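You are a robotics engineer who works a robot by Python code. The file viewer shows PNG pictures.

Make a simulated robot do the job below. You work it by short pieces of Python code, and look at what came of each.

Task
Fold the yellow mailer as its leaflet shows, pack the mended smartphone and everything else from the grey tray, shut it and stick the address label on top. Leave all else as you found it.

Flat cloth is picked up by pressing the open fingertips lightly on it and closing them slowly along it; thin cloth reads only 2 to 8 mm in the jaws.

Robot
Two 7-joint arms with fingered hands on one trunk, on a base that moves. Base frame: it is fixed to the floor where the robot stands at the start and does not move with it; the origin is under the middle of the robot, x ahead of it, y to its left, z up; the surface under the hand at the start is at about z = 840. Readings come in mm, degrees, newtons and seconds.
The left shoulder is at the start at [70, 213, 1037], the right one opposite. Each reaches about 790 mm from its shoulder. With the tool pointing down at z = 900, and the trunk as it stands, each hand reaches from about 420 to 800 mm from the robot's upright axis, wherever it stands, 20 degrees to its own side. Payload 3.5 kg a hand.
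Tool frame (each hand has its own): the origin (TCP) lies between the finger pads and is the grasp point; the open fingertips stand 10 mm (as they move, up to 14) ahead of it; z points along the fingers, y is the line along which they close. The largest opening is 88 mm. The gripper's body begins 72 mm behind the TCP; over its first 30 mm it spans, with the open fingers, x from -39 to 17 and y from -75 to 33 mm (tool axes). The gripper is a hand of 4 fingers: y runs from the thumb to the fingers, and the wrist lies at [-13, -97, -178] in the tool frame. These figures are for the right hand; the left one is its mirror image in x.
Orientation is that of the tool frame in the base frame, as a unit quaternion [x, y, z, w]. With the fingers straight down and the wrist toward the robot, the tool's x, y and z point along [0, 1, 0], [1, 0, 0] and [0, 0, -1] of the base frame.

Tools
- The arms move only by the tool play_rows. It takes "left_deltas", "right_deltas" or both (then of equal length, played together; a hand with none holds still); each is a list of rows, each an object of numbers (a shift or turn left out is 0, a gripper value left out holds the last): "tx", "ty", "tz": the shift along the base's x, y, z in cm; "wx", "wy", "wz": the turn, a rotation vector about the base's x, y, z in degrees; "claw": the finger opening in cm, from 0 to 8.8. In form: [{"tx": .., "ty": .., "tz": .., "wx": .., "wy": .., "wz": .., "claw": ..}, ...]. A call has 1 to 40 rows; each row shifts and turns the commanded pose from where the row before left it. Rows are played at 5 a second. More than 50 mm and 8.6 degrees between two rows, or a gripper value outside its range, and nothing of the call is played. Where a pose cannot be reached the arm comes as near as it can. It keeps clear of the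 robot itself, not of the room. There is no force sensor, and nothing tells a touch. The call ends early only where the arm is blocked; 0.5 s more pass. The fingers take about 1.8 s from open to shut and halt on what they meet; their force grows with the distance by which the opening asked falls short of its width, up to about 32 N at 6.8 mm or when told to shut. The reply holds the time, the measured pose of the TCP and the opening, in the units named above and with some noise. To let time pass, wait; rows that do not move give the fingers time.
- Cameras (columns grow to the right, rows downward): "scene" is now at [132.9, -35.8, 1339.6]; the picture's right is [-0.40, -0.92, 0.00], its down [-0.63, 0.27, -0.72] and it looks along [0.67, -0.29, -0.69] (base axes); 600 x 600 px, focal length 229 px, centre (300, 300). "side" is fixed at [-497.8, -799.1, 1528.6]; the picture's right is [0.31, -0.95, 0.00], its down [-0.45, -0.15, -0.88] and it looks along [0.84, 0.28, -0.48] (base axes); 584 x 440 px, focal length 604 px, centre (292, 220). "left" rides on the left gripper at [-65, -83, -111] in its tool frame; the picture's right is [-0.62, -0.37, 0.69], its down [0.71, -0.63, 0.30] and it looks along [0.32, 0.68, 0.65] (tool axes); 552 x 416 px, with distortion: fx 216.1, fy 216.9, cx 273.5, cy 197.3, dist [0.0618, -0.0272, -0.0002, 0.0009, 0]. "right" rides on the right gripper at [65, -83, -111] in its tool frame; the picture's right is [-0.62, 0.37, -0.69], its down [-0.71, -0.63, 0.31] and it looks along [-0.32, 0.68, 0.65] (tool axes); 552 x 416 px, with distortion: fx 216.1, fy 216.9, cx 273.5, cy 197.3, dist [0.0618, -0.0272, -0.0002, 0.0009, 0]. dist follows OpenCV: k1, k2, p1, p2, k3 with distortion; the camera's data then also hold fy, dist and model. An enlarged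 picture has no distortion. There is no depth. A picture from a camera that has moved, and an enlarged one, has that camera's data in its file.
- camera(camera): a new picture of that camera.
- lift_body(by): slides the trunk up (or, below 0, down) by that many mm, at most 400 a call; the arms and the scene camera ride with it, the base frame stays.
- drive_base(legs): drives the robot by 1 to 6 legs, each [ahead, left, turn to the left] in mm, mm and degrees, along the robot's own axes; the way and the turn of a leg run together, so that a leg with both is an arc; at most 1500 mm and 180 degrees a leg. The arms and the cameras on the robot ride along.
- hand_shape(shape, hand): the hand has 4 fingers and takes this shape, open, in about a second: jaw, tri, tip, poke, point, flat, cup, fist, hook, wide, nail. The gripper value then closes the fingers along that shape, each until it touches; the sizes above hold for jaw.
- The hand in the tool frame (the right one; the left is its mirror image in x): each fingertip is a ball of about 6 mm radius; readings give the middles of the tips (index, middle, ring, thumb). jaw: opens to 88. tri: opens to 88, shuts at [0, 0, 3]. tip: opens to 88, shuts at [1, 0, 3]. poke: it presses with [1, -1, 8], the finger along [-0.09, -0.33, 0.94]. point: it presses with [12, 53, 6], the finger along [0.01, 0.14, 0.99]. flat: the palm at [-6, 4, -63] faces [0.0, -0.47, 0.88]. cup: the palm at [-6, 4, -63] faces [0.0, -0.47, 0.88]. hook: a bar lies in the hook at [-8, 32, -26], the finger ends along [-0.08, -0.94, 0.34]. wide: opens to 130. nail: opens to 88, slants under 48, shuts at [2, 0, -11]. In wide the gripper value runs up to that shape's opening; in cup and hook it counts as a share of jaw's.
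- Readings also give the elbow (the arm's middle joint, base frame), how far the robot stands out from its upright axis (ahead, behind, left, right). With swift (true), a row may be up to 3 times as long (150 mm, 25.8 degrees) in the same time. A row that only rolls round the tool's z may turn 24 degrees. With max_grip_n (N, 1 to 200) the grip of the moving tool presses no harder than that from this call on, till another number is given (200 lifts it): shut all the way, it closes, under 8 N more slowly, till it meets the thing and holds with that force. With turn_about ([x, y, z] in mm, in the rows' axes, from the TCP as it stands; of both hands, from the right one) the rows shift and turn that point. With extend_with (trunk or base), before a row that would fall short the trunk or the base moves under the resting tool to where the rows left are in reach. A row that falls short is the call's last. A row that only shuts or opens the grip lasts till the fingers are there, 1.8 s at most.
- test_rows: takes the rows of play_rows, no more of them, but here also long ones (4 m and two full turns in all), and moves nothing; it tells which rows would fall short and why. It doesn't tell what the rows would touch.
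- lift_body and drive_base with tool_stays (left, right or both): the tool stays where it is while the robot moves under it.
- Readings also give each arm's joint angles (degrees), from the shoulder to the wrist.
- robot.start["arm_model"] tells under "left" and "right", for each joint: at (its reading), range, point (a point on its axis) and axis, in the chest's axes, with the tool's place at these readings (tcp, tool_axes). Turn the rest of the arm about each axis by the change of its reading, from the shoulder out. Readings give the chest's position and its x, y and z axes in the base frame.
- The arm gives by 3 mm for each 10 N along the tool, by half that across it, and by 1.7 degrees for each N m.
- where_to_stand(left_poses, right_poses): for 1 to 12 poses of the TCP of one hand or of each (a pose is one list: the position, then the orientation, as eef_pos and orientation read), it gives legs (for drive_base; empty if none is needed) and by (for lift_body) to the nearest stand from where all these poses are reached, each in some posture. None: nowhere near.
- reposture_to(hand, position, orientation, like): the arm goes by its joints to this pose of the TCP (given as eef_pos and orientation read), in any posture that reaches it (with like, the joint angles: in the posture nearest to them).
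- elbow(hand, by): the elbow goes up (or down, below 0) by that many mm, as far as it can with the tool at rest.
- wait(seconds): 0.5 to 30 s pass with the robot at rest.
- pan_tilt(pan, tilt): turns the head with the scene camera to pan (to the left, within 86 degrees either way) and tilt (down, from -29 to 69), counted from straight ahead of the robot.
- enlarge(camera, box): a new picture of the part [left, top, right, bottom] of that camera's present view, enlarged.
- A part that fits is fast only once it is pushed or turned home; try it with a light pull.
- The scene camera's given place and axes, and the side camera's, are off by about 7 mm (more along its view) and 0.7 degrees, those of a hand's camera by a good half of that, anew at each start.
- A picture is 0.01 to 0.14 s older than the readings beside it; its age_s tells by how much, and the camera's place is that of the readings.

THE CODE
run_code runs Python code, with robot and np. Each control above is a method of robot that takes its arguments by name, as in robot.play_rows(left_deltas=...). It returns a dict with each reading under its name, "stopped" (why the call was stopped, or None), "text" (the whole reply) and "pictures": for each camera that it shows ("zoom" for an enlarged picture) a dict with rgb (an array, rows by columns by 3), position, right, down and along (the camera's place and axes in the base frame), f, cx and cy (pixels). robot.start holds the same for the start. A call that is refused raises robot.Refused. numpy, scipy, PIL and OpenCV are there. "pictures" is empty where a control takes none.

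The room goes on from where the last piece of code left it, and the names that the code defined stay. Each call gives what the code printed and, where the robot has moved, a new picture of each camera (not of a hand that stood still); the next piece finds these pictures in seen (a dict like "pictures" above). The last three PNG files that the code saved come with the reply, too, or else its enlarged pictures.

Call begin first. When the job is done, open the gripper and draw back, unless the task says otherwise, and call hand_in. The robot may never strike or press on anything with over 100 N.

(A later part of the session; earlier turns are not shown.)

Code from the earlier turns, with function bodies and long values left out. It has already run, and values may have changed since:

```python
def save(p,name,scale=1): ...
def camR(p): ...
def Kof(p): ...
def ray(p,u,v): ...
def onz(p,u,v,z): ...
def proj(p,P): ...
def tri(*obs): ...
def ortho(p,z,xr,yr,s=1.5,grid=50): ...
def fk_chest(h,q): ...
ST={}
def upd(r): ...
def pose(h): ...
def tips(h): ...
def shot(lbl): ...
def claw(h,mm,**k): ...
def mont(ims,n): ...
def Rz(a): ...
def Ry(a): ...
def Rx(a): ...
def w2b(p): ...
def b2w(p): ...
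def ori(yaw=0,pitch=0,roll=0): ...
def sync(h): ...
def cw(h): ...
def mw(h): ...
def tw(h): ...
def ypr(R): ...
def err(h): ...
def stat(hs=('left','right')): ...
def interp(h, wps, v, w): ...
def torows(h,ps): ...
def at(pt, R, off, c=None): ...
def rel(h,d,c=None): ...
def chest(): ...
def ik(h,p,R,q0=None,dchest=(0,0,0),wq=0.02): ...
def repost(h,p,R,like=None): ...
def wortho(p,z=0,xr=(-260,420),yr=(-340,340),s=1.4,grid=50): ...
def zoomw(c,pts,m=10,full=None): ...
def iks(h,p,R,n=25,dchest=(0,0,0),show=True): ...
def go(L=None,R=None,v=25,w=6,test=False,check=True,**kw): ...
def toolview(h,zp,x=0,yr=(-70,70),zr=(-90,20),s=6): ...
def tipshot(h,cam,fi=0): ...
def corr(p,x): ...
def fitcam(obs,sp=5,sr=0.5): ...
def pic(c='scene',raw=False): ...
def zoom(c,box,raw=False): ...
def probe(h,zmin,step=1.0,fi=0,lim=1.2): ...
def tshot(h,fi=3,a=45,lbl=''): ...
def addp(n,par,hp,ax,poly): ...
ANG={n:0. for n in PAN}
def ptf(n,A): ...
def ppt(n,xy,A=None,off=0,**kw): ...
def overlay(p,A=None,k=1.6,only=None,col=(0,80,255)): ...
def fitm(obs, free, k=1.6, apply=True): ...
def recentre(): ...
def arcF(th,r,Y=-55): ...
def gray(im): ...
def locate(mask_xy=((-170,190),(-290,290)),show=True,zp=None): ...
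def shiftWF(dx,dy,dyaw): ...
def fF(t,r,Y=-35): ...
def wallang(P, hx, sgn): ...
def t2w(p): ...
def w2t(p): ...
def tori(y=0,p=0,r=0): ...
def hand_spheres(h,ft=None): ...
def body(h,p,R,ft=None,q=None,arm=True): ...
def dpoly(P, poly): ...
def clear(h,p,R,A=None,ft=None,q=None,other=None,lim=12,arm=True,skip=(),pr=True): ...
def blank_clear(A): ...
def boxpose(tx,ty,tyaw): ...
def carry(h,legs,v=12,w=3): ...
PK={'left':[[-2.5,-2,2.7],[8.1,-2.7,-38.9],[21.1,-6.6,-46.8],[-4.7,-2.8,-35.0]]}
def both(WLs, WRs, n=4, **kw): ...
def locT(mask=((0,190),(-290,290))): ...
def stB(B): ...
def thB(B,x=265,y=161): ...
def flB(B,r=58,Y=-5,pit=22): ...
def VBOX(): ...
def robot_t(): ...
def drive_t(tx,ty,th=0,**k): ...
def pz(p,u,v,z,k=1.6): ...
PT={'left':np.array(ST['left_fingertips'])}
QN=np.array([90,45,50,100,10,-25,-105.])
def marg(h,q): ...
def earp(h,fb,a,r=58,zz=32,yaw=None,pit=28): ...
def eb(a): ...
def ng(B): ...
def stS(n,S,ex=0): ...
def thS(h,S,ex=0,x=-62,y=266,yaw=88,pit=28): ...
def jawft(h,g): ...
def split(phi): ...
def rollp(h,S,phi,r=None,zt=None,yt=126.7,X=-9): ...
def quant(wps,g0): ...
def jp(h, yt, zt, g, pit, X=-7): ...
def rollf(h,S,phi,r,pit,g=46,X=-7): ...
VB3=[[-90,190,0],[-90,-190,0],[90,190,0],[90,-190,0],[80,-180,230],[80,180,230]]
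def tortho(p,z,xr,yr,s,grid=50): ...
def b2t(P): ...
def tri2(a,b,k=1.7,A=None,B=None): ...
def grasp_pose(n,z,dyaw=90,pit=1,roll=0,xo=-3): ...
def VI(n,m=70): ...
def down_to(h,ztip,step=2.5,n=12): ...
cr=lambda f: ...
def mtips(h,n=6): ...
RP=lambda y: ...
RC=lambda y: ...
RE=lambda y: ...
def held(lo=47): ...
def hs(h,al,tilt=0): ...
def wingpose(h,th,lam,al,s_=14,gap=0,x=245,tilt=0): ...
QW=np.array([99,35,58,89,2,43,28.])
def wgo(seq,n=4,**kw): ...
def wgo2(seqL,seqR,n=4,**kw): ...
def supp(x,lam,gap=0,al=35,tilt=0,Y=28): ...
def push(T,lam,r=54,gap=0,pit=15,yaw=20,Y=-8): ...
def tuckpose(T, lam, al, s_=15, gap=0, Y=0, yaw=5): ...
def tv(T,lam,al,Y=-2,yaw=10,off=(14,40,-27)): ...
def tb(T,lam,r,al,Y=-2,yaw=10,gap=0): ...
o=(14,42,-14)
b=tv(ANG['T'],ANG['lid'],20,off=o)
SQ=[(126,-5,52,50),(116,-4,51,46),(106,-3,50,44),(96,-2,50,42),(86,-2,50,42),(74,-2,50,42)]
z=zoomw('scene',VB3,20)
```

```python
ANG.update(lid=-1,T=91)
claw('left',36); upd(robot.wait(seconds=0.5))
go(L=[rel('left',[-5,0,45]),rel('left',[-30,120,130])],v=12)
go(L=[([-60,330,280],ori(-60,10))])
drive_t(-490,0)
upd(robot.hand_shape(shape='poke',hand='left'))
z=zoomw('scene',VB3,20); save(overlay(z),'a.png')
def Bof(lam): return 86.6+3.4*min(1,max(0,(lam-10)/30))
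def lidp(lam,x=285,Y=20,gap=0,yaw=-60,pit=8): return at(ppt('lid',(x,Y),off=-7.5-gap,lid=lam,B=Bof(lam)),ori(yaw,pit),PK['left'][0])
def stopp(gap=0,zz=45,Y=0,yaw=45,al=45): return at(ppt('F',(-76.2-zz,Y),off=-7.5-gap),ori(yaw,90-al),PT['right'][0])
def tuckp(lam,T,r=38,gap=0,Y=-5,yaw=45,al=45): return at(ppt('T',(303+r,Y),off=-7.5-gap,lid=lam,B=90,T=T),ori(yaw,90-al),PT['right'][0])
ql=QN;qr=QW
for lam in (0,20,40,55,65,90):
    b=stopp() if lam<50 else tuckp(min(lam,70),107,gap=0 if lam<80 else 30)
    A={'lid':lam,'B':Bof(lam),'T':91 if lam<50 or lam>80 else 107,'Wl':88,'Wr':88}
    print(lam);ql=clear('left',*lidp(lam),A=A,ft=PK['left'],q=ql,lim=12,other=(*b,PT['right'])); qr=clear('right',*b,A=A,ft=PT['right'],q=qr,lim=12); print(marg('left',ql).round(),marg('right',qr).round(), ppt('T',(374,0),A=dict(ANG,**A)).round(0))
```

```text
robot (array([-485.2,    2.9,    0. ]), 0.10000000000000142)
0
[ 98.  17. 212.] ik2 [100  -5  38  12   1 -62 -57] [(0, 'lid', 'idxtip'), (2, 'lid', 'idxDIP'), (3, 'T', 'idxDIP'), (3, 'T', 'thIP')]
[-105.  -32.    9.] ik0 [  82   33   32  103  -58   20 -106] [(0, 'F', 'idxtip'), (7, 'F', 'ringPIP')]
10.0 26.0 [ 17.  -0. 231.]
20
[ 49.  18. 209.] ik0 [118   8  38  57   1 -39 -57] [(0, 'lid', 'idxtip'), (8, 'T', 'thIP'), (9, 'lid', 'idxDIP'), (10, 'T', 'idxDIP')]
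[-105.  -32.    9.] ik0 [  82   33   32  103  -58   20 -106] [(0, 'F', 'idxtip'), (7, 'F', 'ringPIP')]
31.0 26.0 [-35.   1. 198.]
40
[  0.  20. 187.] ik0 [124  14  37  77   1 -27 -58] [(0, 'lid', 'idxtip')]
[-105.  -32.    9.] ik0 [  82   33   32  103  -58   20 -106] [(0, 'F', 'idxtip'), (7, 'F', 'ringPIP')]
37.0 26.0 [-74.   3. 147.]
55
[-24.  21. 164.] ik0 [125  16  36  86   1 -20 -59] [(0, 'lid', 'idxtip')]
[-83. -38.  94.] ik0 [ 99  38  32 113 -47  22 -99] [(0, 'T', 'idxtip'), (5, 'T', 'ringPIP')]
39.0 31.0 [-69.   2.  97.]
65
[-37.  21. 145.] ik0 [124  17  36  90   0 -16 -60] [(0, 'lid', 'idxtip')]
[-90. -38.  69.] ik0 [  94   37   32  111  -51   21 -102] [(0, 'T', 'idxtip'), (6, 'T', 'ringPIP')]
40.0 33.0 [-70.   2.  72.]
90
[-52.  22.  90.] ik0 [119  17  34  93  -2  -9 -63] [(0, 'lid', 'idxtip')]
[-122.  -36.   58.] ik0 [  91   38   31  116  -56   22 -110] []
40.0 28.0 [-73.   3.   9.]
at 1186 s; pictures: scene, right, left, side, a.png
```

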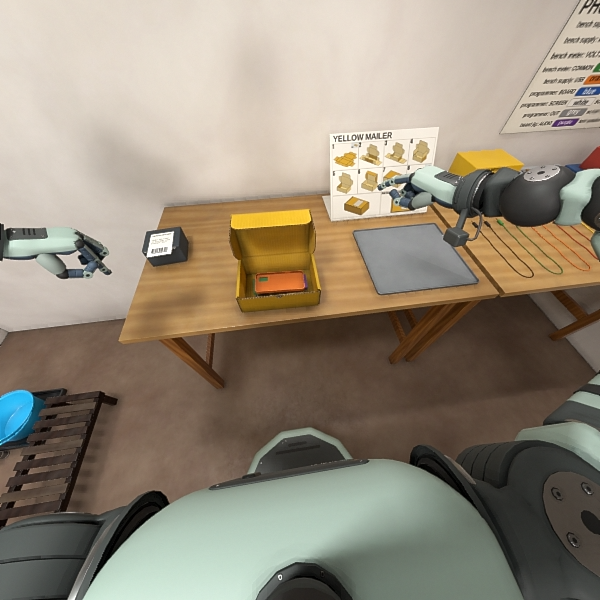

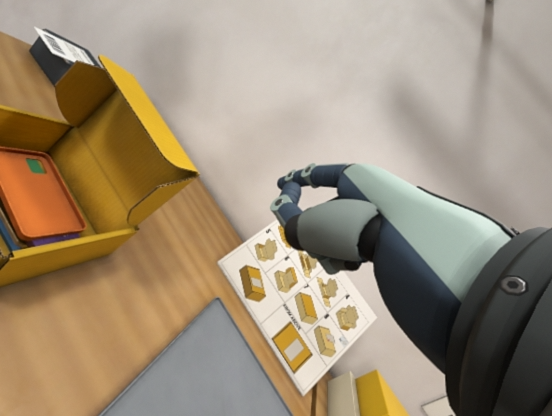

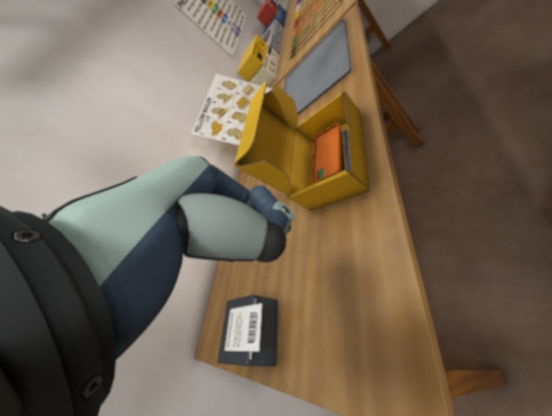

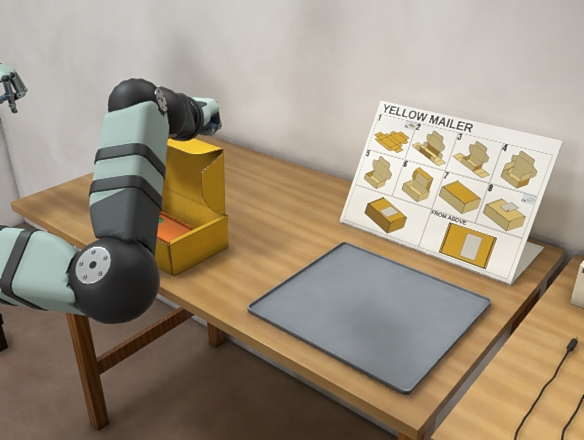

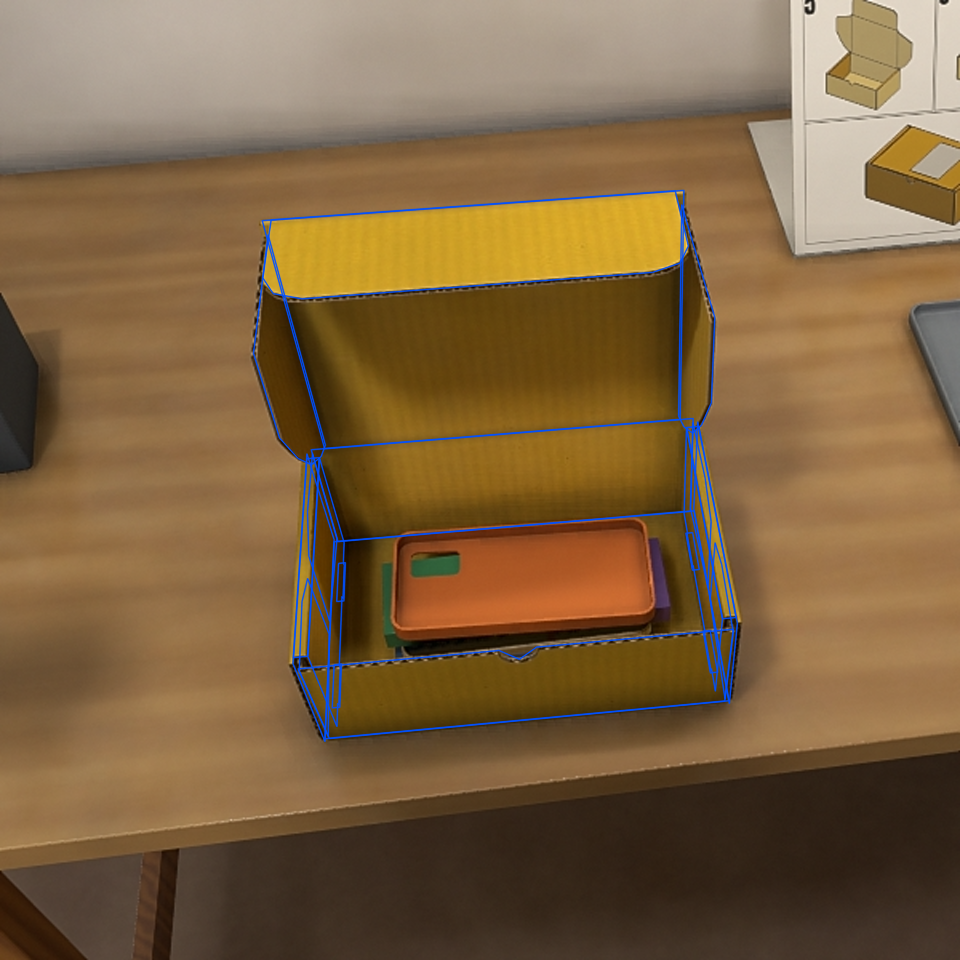

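```python
def lidp(lam,x=288,Y=22,gap=0,yaw=-35,pit=12): return at(ppt('lid',(x,Y),off=-7.5-gap,lid=lam,B=Bof(lam)),ori(yaw,pit),PK['left'][0])
def stopp(gap=0,zz=50,Y=10,yaw=36,al=45): return at(ppt('F',(-76.2-zz,Y),off=-7.5-gap),ori(yaw,90-al),PT['right'][0])
def tuckp(lam,T,r=38,gap=0,Y=-5,yaw=36,al=45): return at(ppt('T',(303+r,Y),off=-7.5-gap,lid=lam,B=90,T=T),ori(yaw,90-al),PT['right'][0])
ql=QN;qr=QW
for lam in (-4,10,20,40,55,65,90):
    b=stopp() if lam<50 else tuckp(min(lam,70),107,gap=0 if lam<80 else 30)
    A={'lid':lam,'B':Bof(lam),'T':91 if lam<50 or lam>80 else 107,'Wl':88,'Wr':88}
    print(lam);ql=clear('left',*lidp(lam),A=A,ft=PK['left'],q=ql,lim=14,other=(*b,PT['right'])); qr=clear('right',*b,A=A,ft=PT['right'],q=qr,lim=14); print(marg('left',ql).round(),marg('right',qr).round())
print(ik('right',*stopp(),qr)[2].round(0))
stat()
```

```text
-4
[107.  20. 214.] ik0 [109   6  61  46  32 -20 -64] [(0, 'lid', 'idxtip'), (1, 'T', 'thIP'), (4, 'lid', 'idxDIP'), (5, 'T', 'idxDIP')]
[-110.  -19.   14.] ik0 [  79   30   36  108  -64   34 -115] [(0, 'F', 'idxtip'), (8, 'F', 'idxDIP')]
29.0 20.0
10
[ 75.  21. 216.] ik0 [113  13  64  63  33 -11 -61] [(0, 'lid', 'idxtip'), (8, 'T', 'thIP'), (8, 'lid', 'idxDIP'), (9, 'T', 'idxDIP')]
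[-110.  -19.   14.] ik0 [  79   30   36  108  -64   34 -115] [(0, 'F', 'idxtip'), (8, 'F', 'idxDIP')]
36.0 20.0
20
[ 48.  22. 212.] ik0 [115  18  65  74  34  -6 -58] [(0, 'lid', 'idxtip'), (9, 'T', 'idxtip'), (11, 'lid', 'idxDIP'), (12, 'T', 'thIP')]
[-110.  -19.   14.] ik0 [  79   30   36  108  -64   34 -115] [(0, 'F', 'idxtip'), (8, 'F', 'idxDIP')]
41.0 20.0
40
[ -2.  24. 190.] ik0 [116  24  65  91  35   4 -53] [(0, 'lid', 'idxtip'), (9, 'T', 'idxtip')]
[-110.  -19.   14.] ik0 [  79   30   36  108  -64   34 -115] [(0, 'F', 'idxtip'), (8, 'F', 'idxDIP')]
47.0 20.0
55
[-27.  24. 165.] ik0 [115  27  64  99  34  10 -52] [(0, 'lid', 'idxtip'), (9, 'T', 'idxtip')]
[-89. -35.  94.] ik0 [  95   37   35  118  -52   36 -106] [(0, 'T', 'idxtip'), (13, 'T', 'ringPIP')]
45.0 26.0
65
[-40.  25. 146.] ik0 [114  28  63 102  32  14 -52] [(0, 'lid', 'idxtip'), (9, 'T', 'idxtip')]
[-95. -34.  69.] ik0 [  90   35   35  115  -57   34 -110] [(0, 'T', 'idxtip'), (11, 'T', 'idxDIP')]
42.0 27.0
90
[-55.  25.  90.] ik0 [107  28  60 105  27  22 -55] [(0, 'lid', 'idxtip'), (9, 'T', 'idxtip'), (38, 'OTHER idxtip', 'thIP')]
[-127.  -33.   58.] ik0 [  85   36   35  120  -64   35 -120] []
39.0 20.0
[[-536. -140.  319.]
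 [-536. -208.  319.]
 [-461. -253.  304.]
 [-283. -342.  243.]
 [-289. -209.   63.]
 [-260. -143.   71.]
 [-216. -111.   64.]]
L tcp [-132.5  327.8  280.2] ypr [-60.2  10.1   0.3] err [-0.2  0.   0. ] [ 0.  -0.  -0.1] gap 0.0 idx [-130.7  322.4  277.3] th [-143.6  325.9  311.8] q [ 159   64   31   94   45  -49 -103]
R tcp [ -92.2 -254.1  330.3] ypr [25.  29.8 -0.1] err [-0.1 -0.   0.1] [0. 0. 0.] gap 0.0 idx [ -55.4 -224.1  356.5] th [ -88.6 -235.5  363.6] q [ 90  76 128 118  60   4 -70]
at 1186 s; pictures: none, as the robot has not moved
```

```python
b=stopp(); a=lidp(-1,gap=6)
qr=ik('right',*b,np.array([85,33,35,110,-60,34,-112.]))[0]
p=np.array([-130,-260,230.]); q,e,_=ik('right',p,b[1],qr); print(q.round(),e); repost('right',p,b[1],q)
p=np.array([-70,300,300.]); q,e,_=ik('left',p,a[1],np.array([115,20,65,74,34,-6,-58.])); print(q.round(),e); repost('left',p,a[1],q)
go(R=[([-150,-60,100],b[1]),(b[0]+[-20,0,15],b[1])],L=[([40,120,300],a[1]),([a[0][0],a[0][1],265],a[1])],v=20)
go(R=[stopp(gap=1)],L=[a],v=6)
stat(); print(b2w(ST['right_elbow']))
z=zoomw('scene',VB3,20); save(overlay(z),'a.png')
```

```text
[ 99.  98.  76. 127.   6.  -6. -95.] 0.022935223600401854
[138.  64.  64.  95.  55. -22. -82.] 0.007612425726038883
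L tcp [106.7  19.7 217.4] ypr [-35.2  12.4   0.1] err [ 0.2 -0.2  2.6] [-0.1 -0.4 -0.1] gap 0.0 idx [106.5  17.6 215.8] th [ 96.4  20.6 251.9] q [110   7  61  47  31 -19 -63]
R tcp [-112.1  -19.    13.9] ypr [36.1 45.1 -0.1] err [-1.  -0.1 -0.1] [-0.  -0.1 -0. ] gap 80.6 idx [-90.1  12.3  50.2] th [-119.6   -5.4   48.9] q [  63   40   60  110  -49   26 -125]
[-325.1 -380.3  196.9]
at 1197 s; pictures: scene, right, left, side, a.png
```

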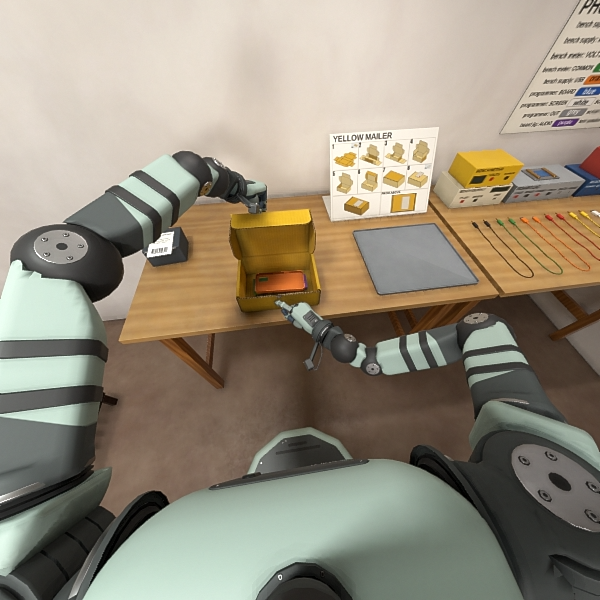

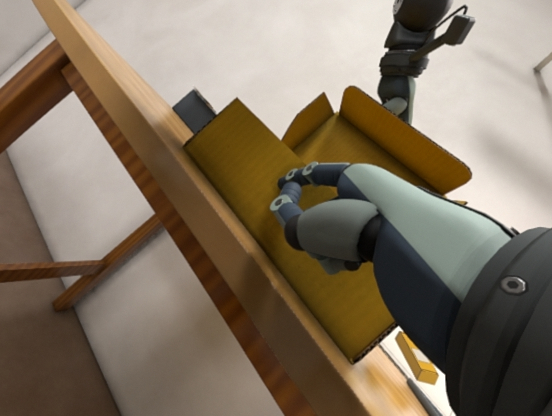

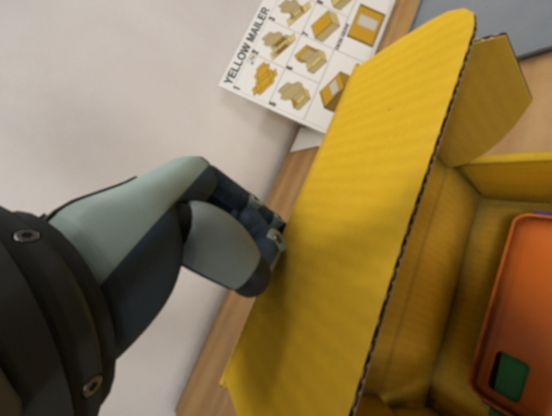

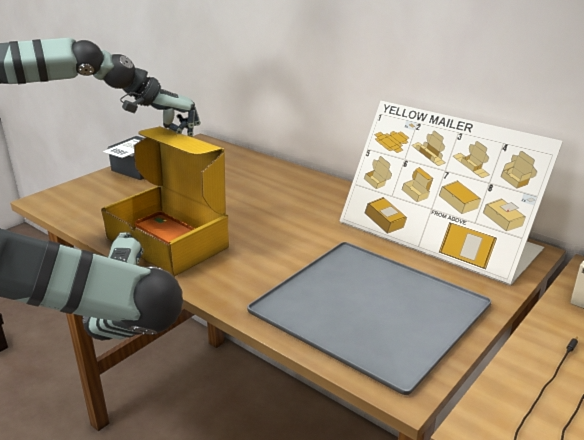

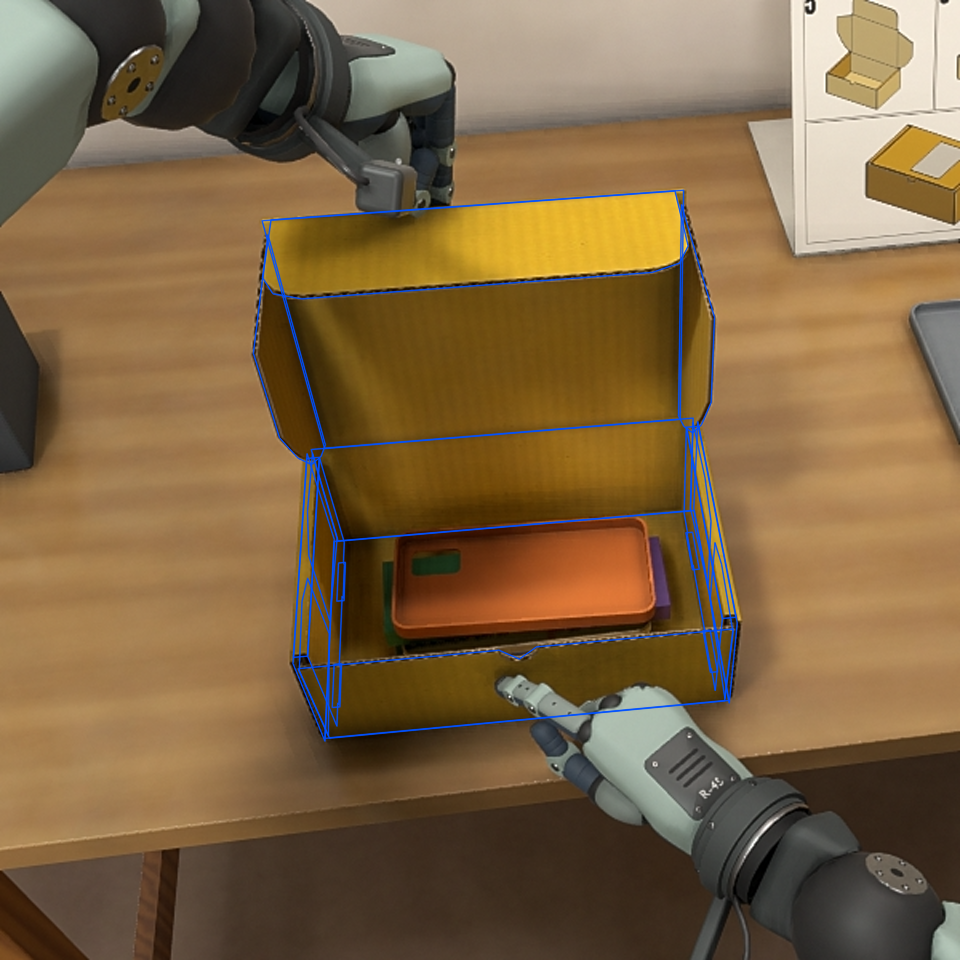

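```python
go(L=[lidp(l) for l in (0,8,16,24,31,38)],v=5)
stat(); print(np.array(ST['left_fingertips'])[0])
z=zoomw('scene',VB3,20); save(overlay(z,dict(ANG,lid=38,B=Bof(38))),'a.png')
save(zoomw('side',VB3,20),'b.png',1.5)
```

```text
L tcp [  4.2  22.6 192.5] ypr [-35.   12.2   0. ] err [ 1.7 -0.8 -0.4] [-0.1 -0.2 -0. ] gap 0.0 idx [  4.   20.5 190.9] th [ -7.1  24.3 224.9] q [115  25  68  90  36   4 -55]
R tcp [-111.8  -19.2   13.5] ypr [36.1 45.1 -0.2] err [-0.7 -0.3 -0.5] [-0.1 -0.1  0. ] gap 80.6 idx [-88.4  12.2  51.1] th [-119.4   -5.6   48.5] q [  63   40   60  110  -49   26 -125]
[-1.8  0.6  1.8]
at 1202 s; pictures: scene, left, side, a.png, b.png
```

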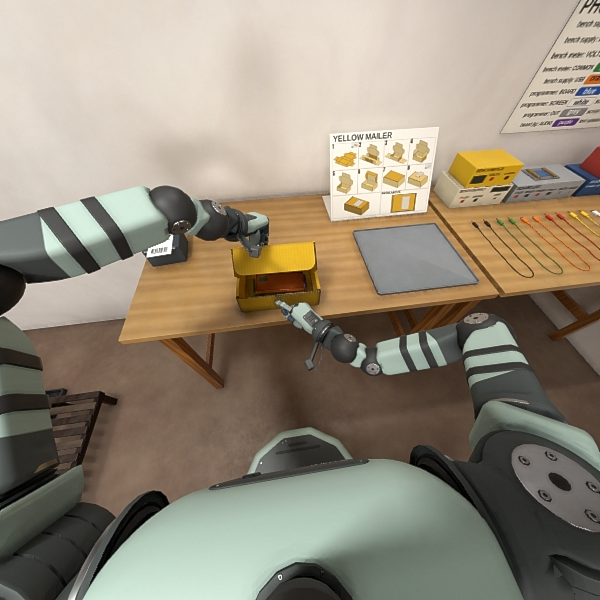

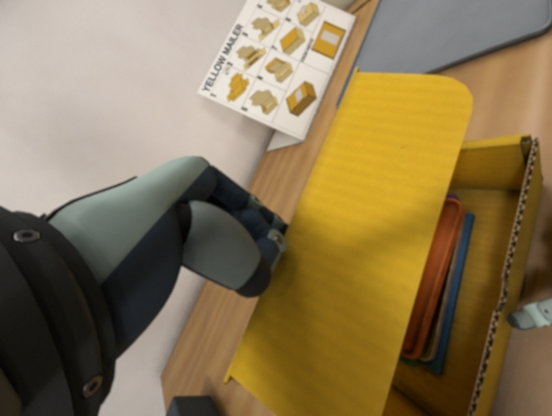

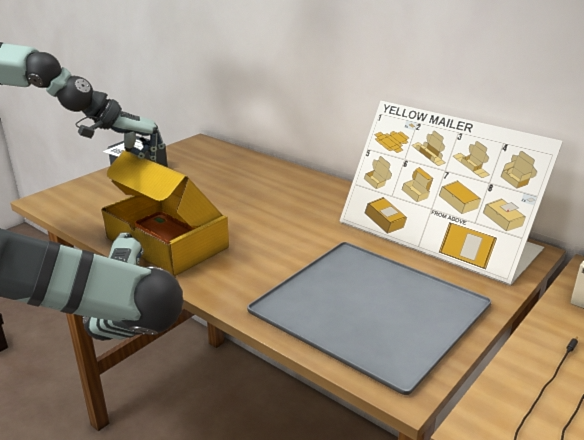

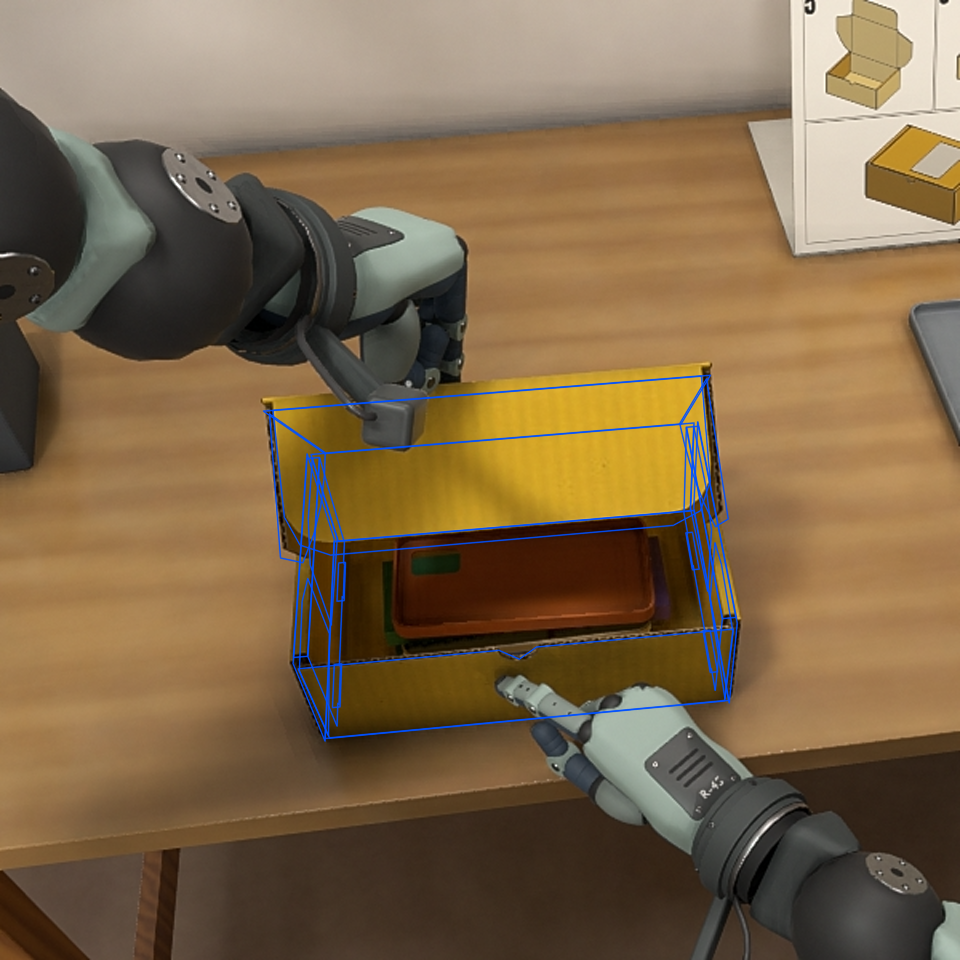

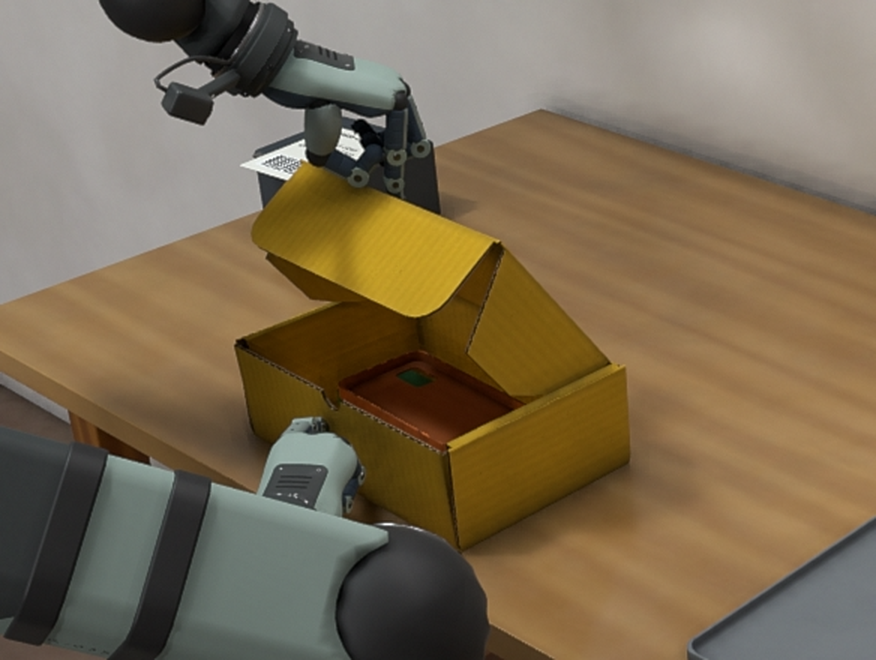

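```python
go(L=[lidp(l) for l in (43,48,54)],v=3)
stat(('left',)); print(np.array(ST['left_fingertips'])[0])
z=zoomw('scene',VB3,20); save(overlay(z,dict(ANG,lid=53,B=Bof(54),Wl=88,Wr=88)),'a.png')
zl=zoomw('scene',[[a,b,c] for a in(-90,90) for b in(80,140) for c in(60,170)],3); zr=zoomw('scene',[[a,-b,c] for a in(-90,90) for b in(80,140) for c in(60,170)],3)
save(np.hstack([zl['rgb'],zr['rgb']]),'c.png')
save(zoomw('side',VB3,20),'b.png',1.5)
```

```text
L tcp [-24.   23.1 168. ] ypr [-35.   12.1   0. ] err [ 1.6 -1.2  0.7] [-0.  -0.1 -0. ] gap 0.0 idx [-21.2  20.3 165.8] th [-34.1  24.2 200.3] q [114  28  66  98  35  11 -53]
[-0.7  3.3  3. ]
at 1206 s; pictures: scene, right, left, side, a.png, c.png, b.png
```

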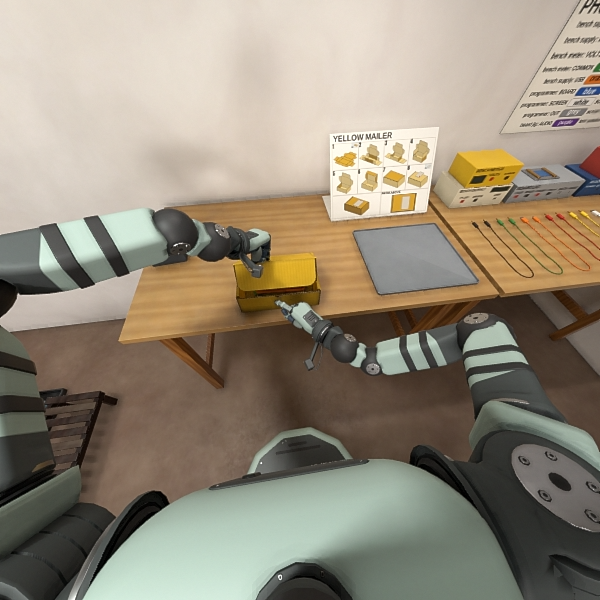

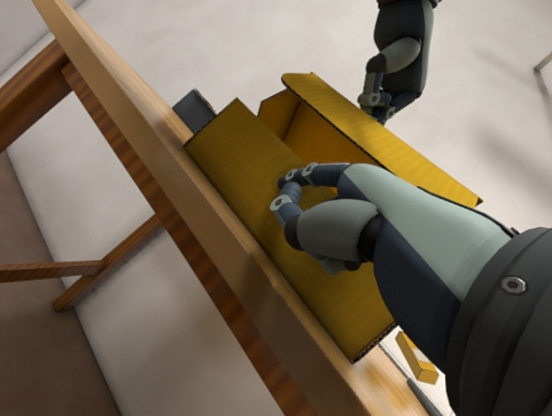

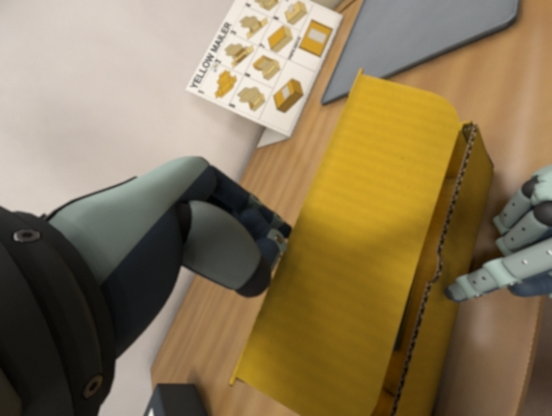

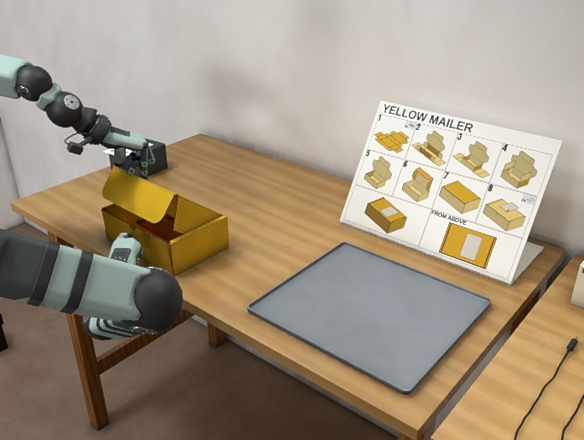

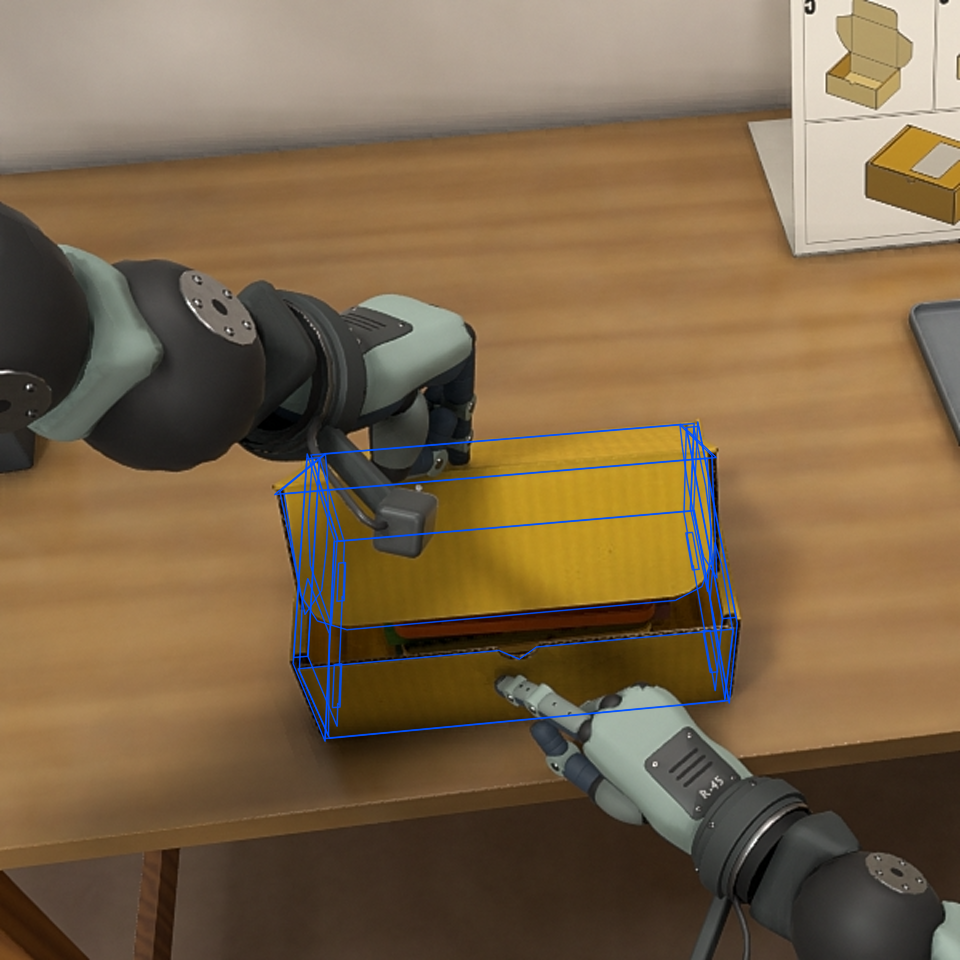

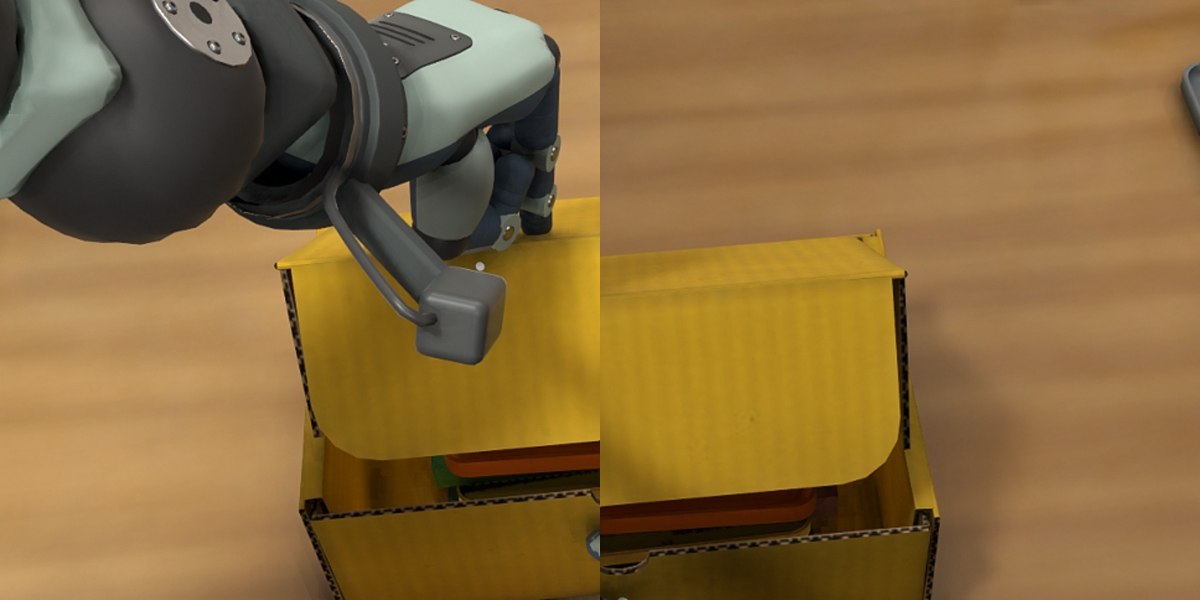

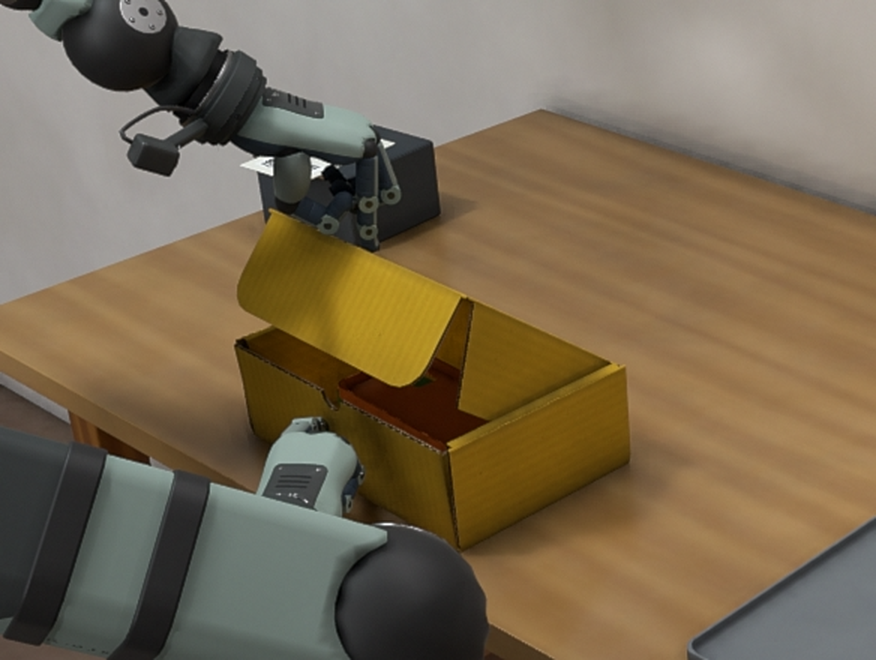

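```python
ANG.update(dx=ANG['dx']+1,B=89.5,lid=53,Wl=88,Wr=88)
go(R=[rel('right',[-20,0,10]),tuckp(53,91,r=42,gap=14),tuckp(53,91,r=42,gap=2)],v=8)
go(R=[tuckp(53,100,r=42),tuckp(53,110,r=42)],v=3)
stat()
z=zoomw('scene',VB3,20); save(overlay(z,dict(ANG,T=108)),'a.png')
save(zoomw('side',VB3,20),'b.png',1.5)
```

```text
L tcp [-24.3  23.  167.6] ypr [-35.   12.1   0. ] err [ 1.3 -1.3  0.3] [-0.  -0.1 -0. ] gap 0.0 idx [-21.9  20.9 164.9] th [-35.   24.2 200.6] q [114  28  66  98  35  11 -53]
R tcp [-85.8 -34.   94.6] ypr [36.  45.2 -0.1] err [-0.8  0.6  0.4] [ 0.1 -0.2 -0. ] gap 0.1 idx [-62.4  -1.2 133.4] th [-93.4 -20.6 129.6] q [  77   47   62  118  -36   31 -115]
at 1212 s; pictures: scene, right, side, a.png, b.png
```

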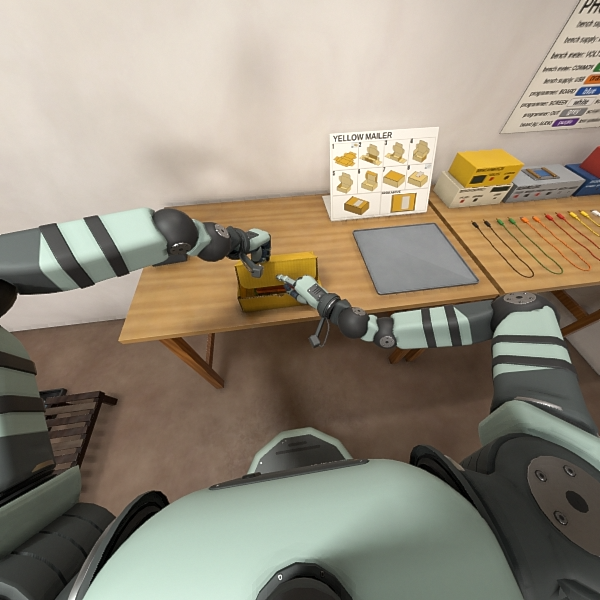

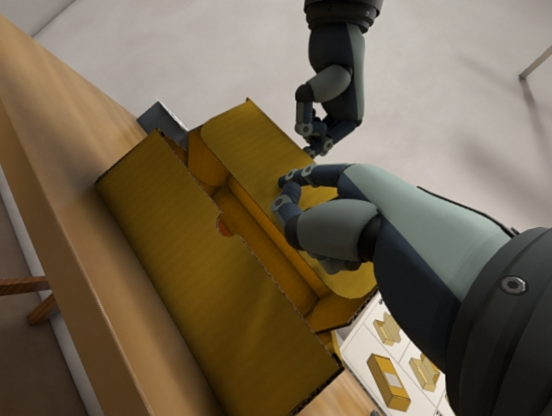

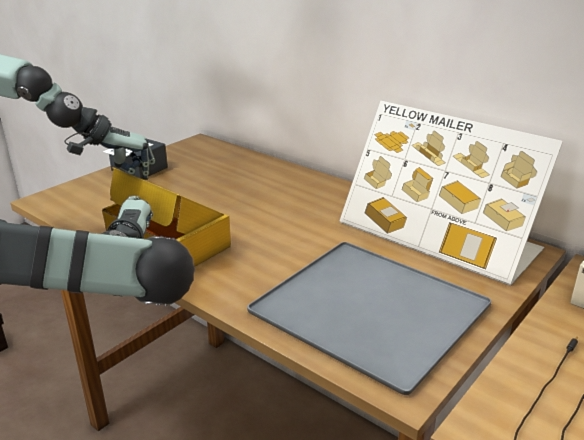

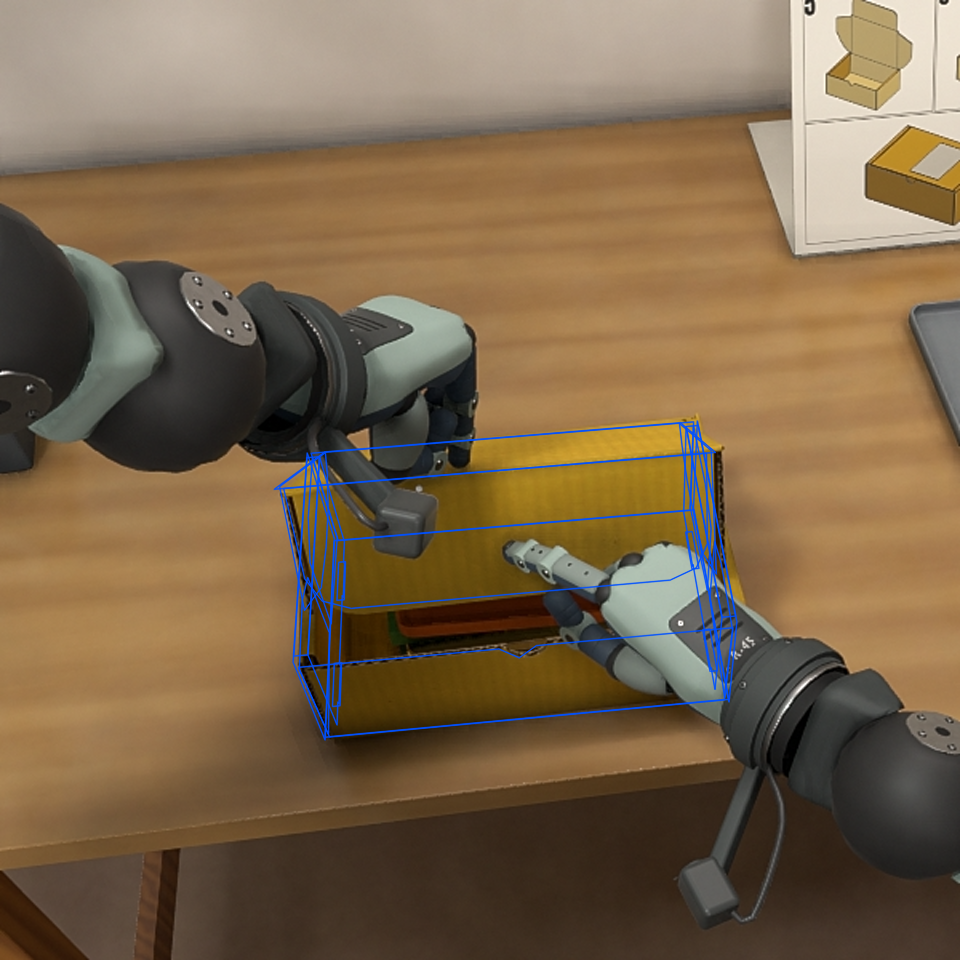

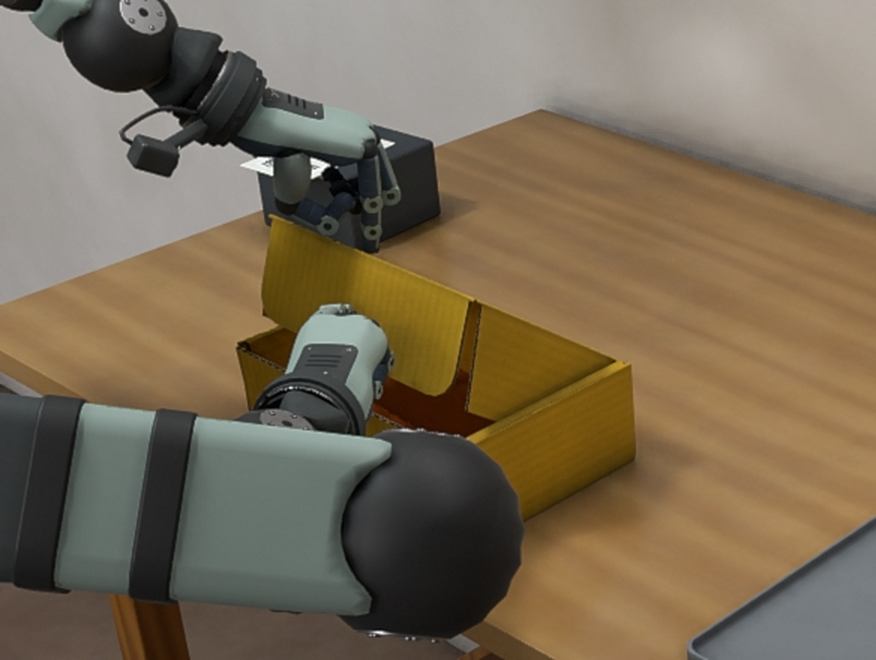

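```python
ANG['T']=108
fitm([(z,'F',(-152.3,116),(305,668)),(z,'F',(-76.2,116,-1.5),(335,739)),(z,'lid',(303,108),(283,490)),(z,'lid',(303,-108),(722,447)),(z,'T',(374,83.5),(350,614)),(z,'F',(-142,0),(523,654)),(z,'lid',(154.3,-108),(686,420))],['dx','dy','dyaw','lid','T'])
for l in (58,61,63,66): print(l,ppt('T',(374,0),off=-1.5,lid=l).round(1),ppt('F',(-152.3,0),off=1.5).round(1))
def lidp2(lam,x=288,Y=22,gap=0,yaw=-35,pit=12): return at(ppt('lid',(x,Y),off=-7.5-gap,lid=lam),ori(yaw,pit),PK['left'][0])
L=(57,60,63,66,69)
both([lidp2(l+0.7) for l in L],[tuckp(l,111,r=42-(l-57)*0.4) for l in L],n=3)
stat();print(np.array(ST['left_fingertips'])[0])
z=zoomw('scene',VB3,20); save(overlay(z,dict(ANG,T=108,lid=68)),'a.png')
save(zoomw('side',VB3,20),'b.png',1.5)
```

```text
{'dx': 0.1, 'dy': -2.8, 'dyaw': -1.6, 'lid': 52.8, 'T': 100.1} res [-0.4 -0.9 -0.1 -0.4 -1.9 -1.8 -0.7  0.9  3.2  0.8  1.2  1.2 -1.4  0.4]
58 [-76.8  -0.7  94.4] [-78.9  -0.6  77.6]
61 [-77.4  -0.7  86.3] [-78.9  -0.6  77.6]
63 [-77.5  -0.7  80.9] [-78.9  -0.6  77.6]
66 [-77.4  -0.7  72.9] [-78.9  -0.6  77.6]
L tcp [-41.4  20.8 138.4] ypr [-35.   12.2   0. ] err [ 0.7 -0.9  1.3] [-0.1 -0.2 -0. ] gap 0.0 idx [-45.8  21.2 137.9] th [-52.2  22.  171.4] q [111  28  64 103  32  16 -53]
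R tcp [-93.2 -38.2  57.4] ypr [36.1 44.9 -0.2] err [-0.5 -0.4 -1.4] [-0.1 -0.   0. ] gap 80.8 idx [-70.   -6.9  95.6] th [-100.7  -24.6   92.4] q [  70   46   62  115  -42   28 -119]
[-2.2 -3.8 -0.3]
at 1216 s; pictures: scene, right, left, side, a.png, b.png
```

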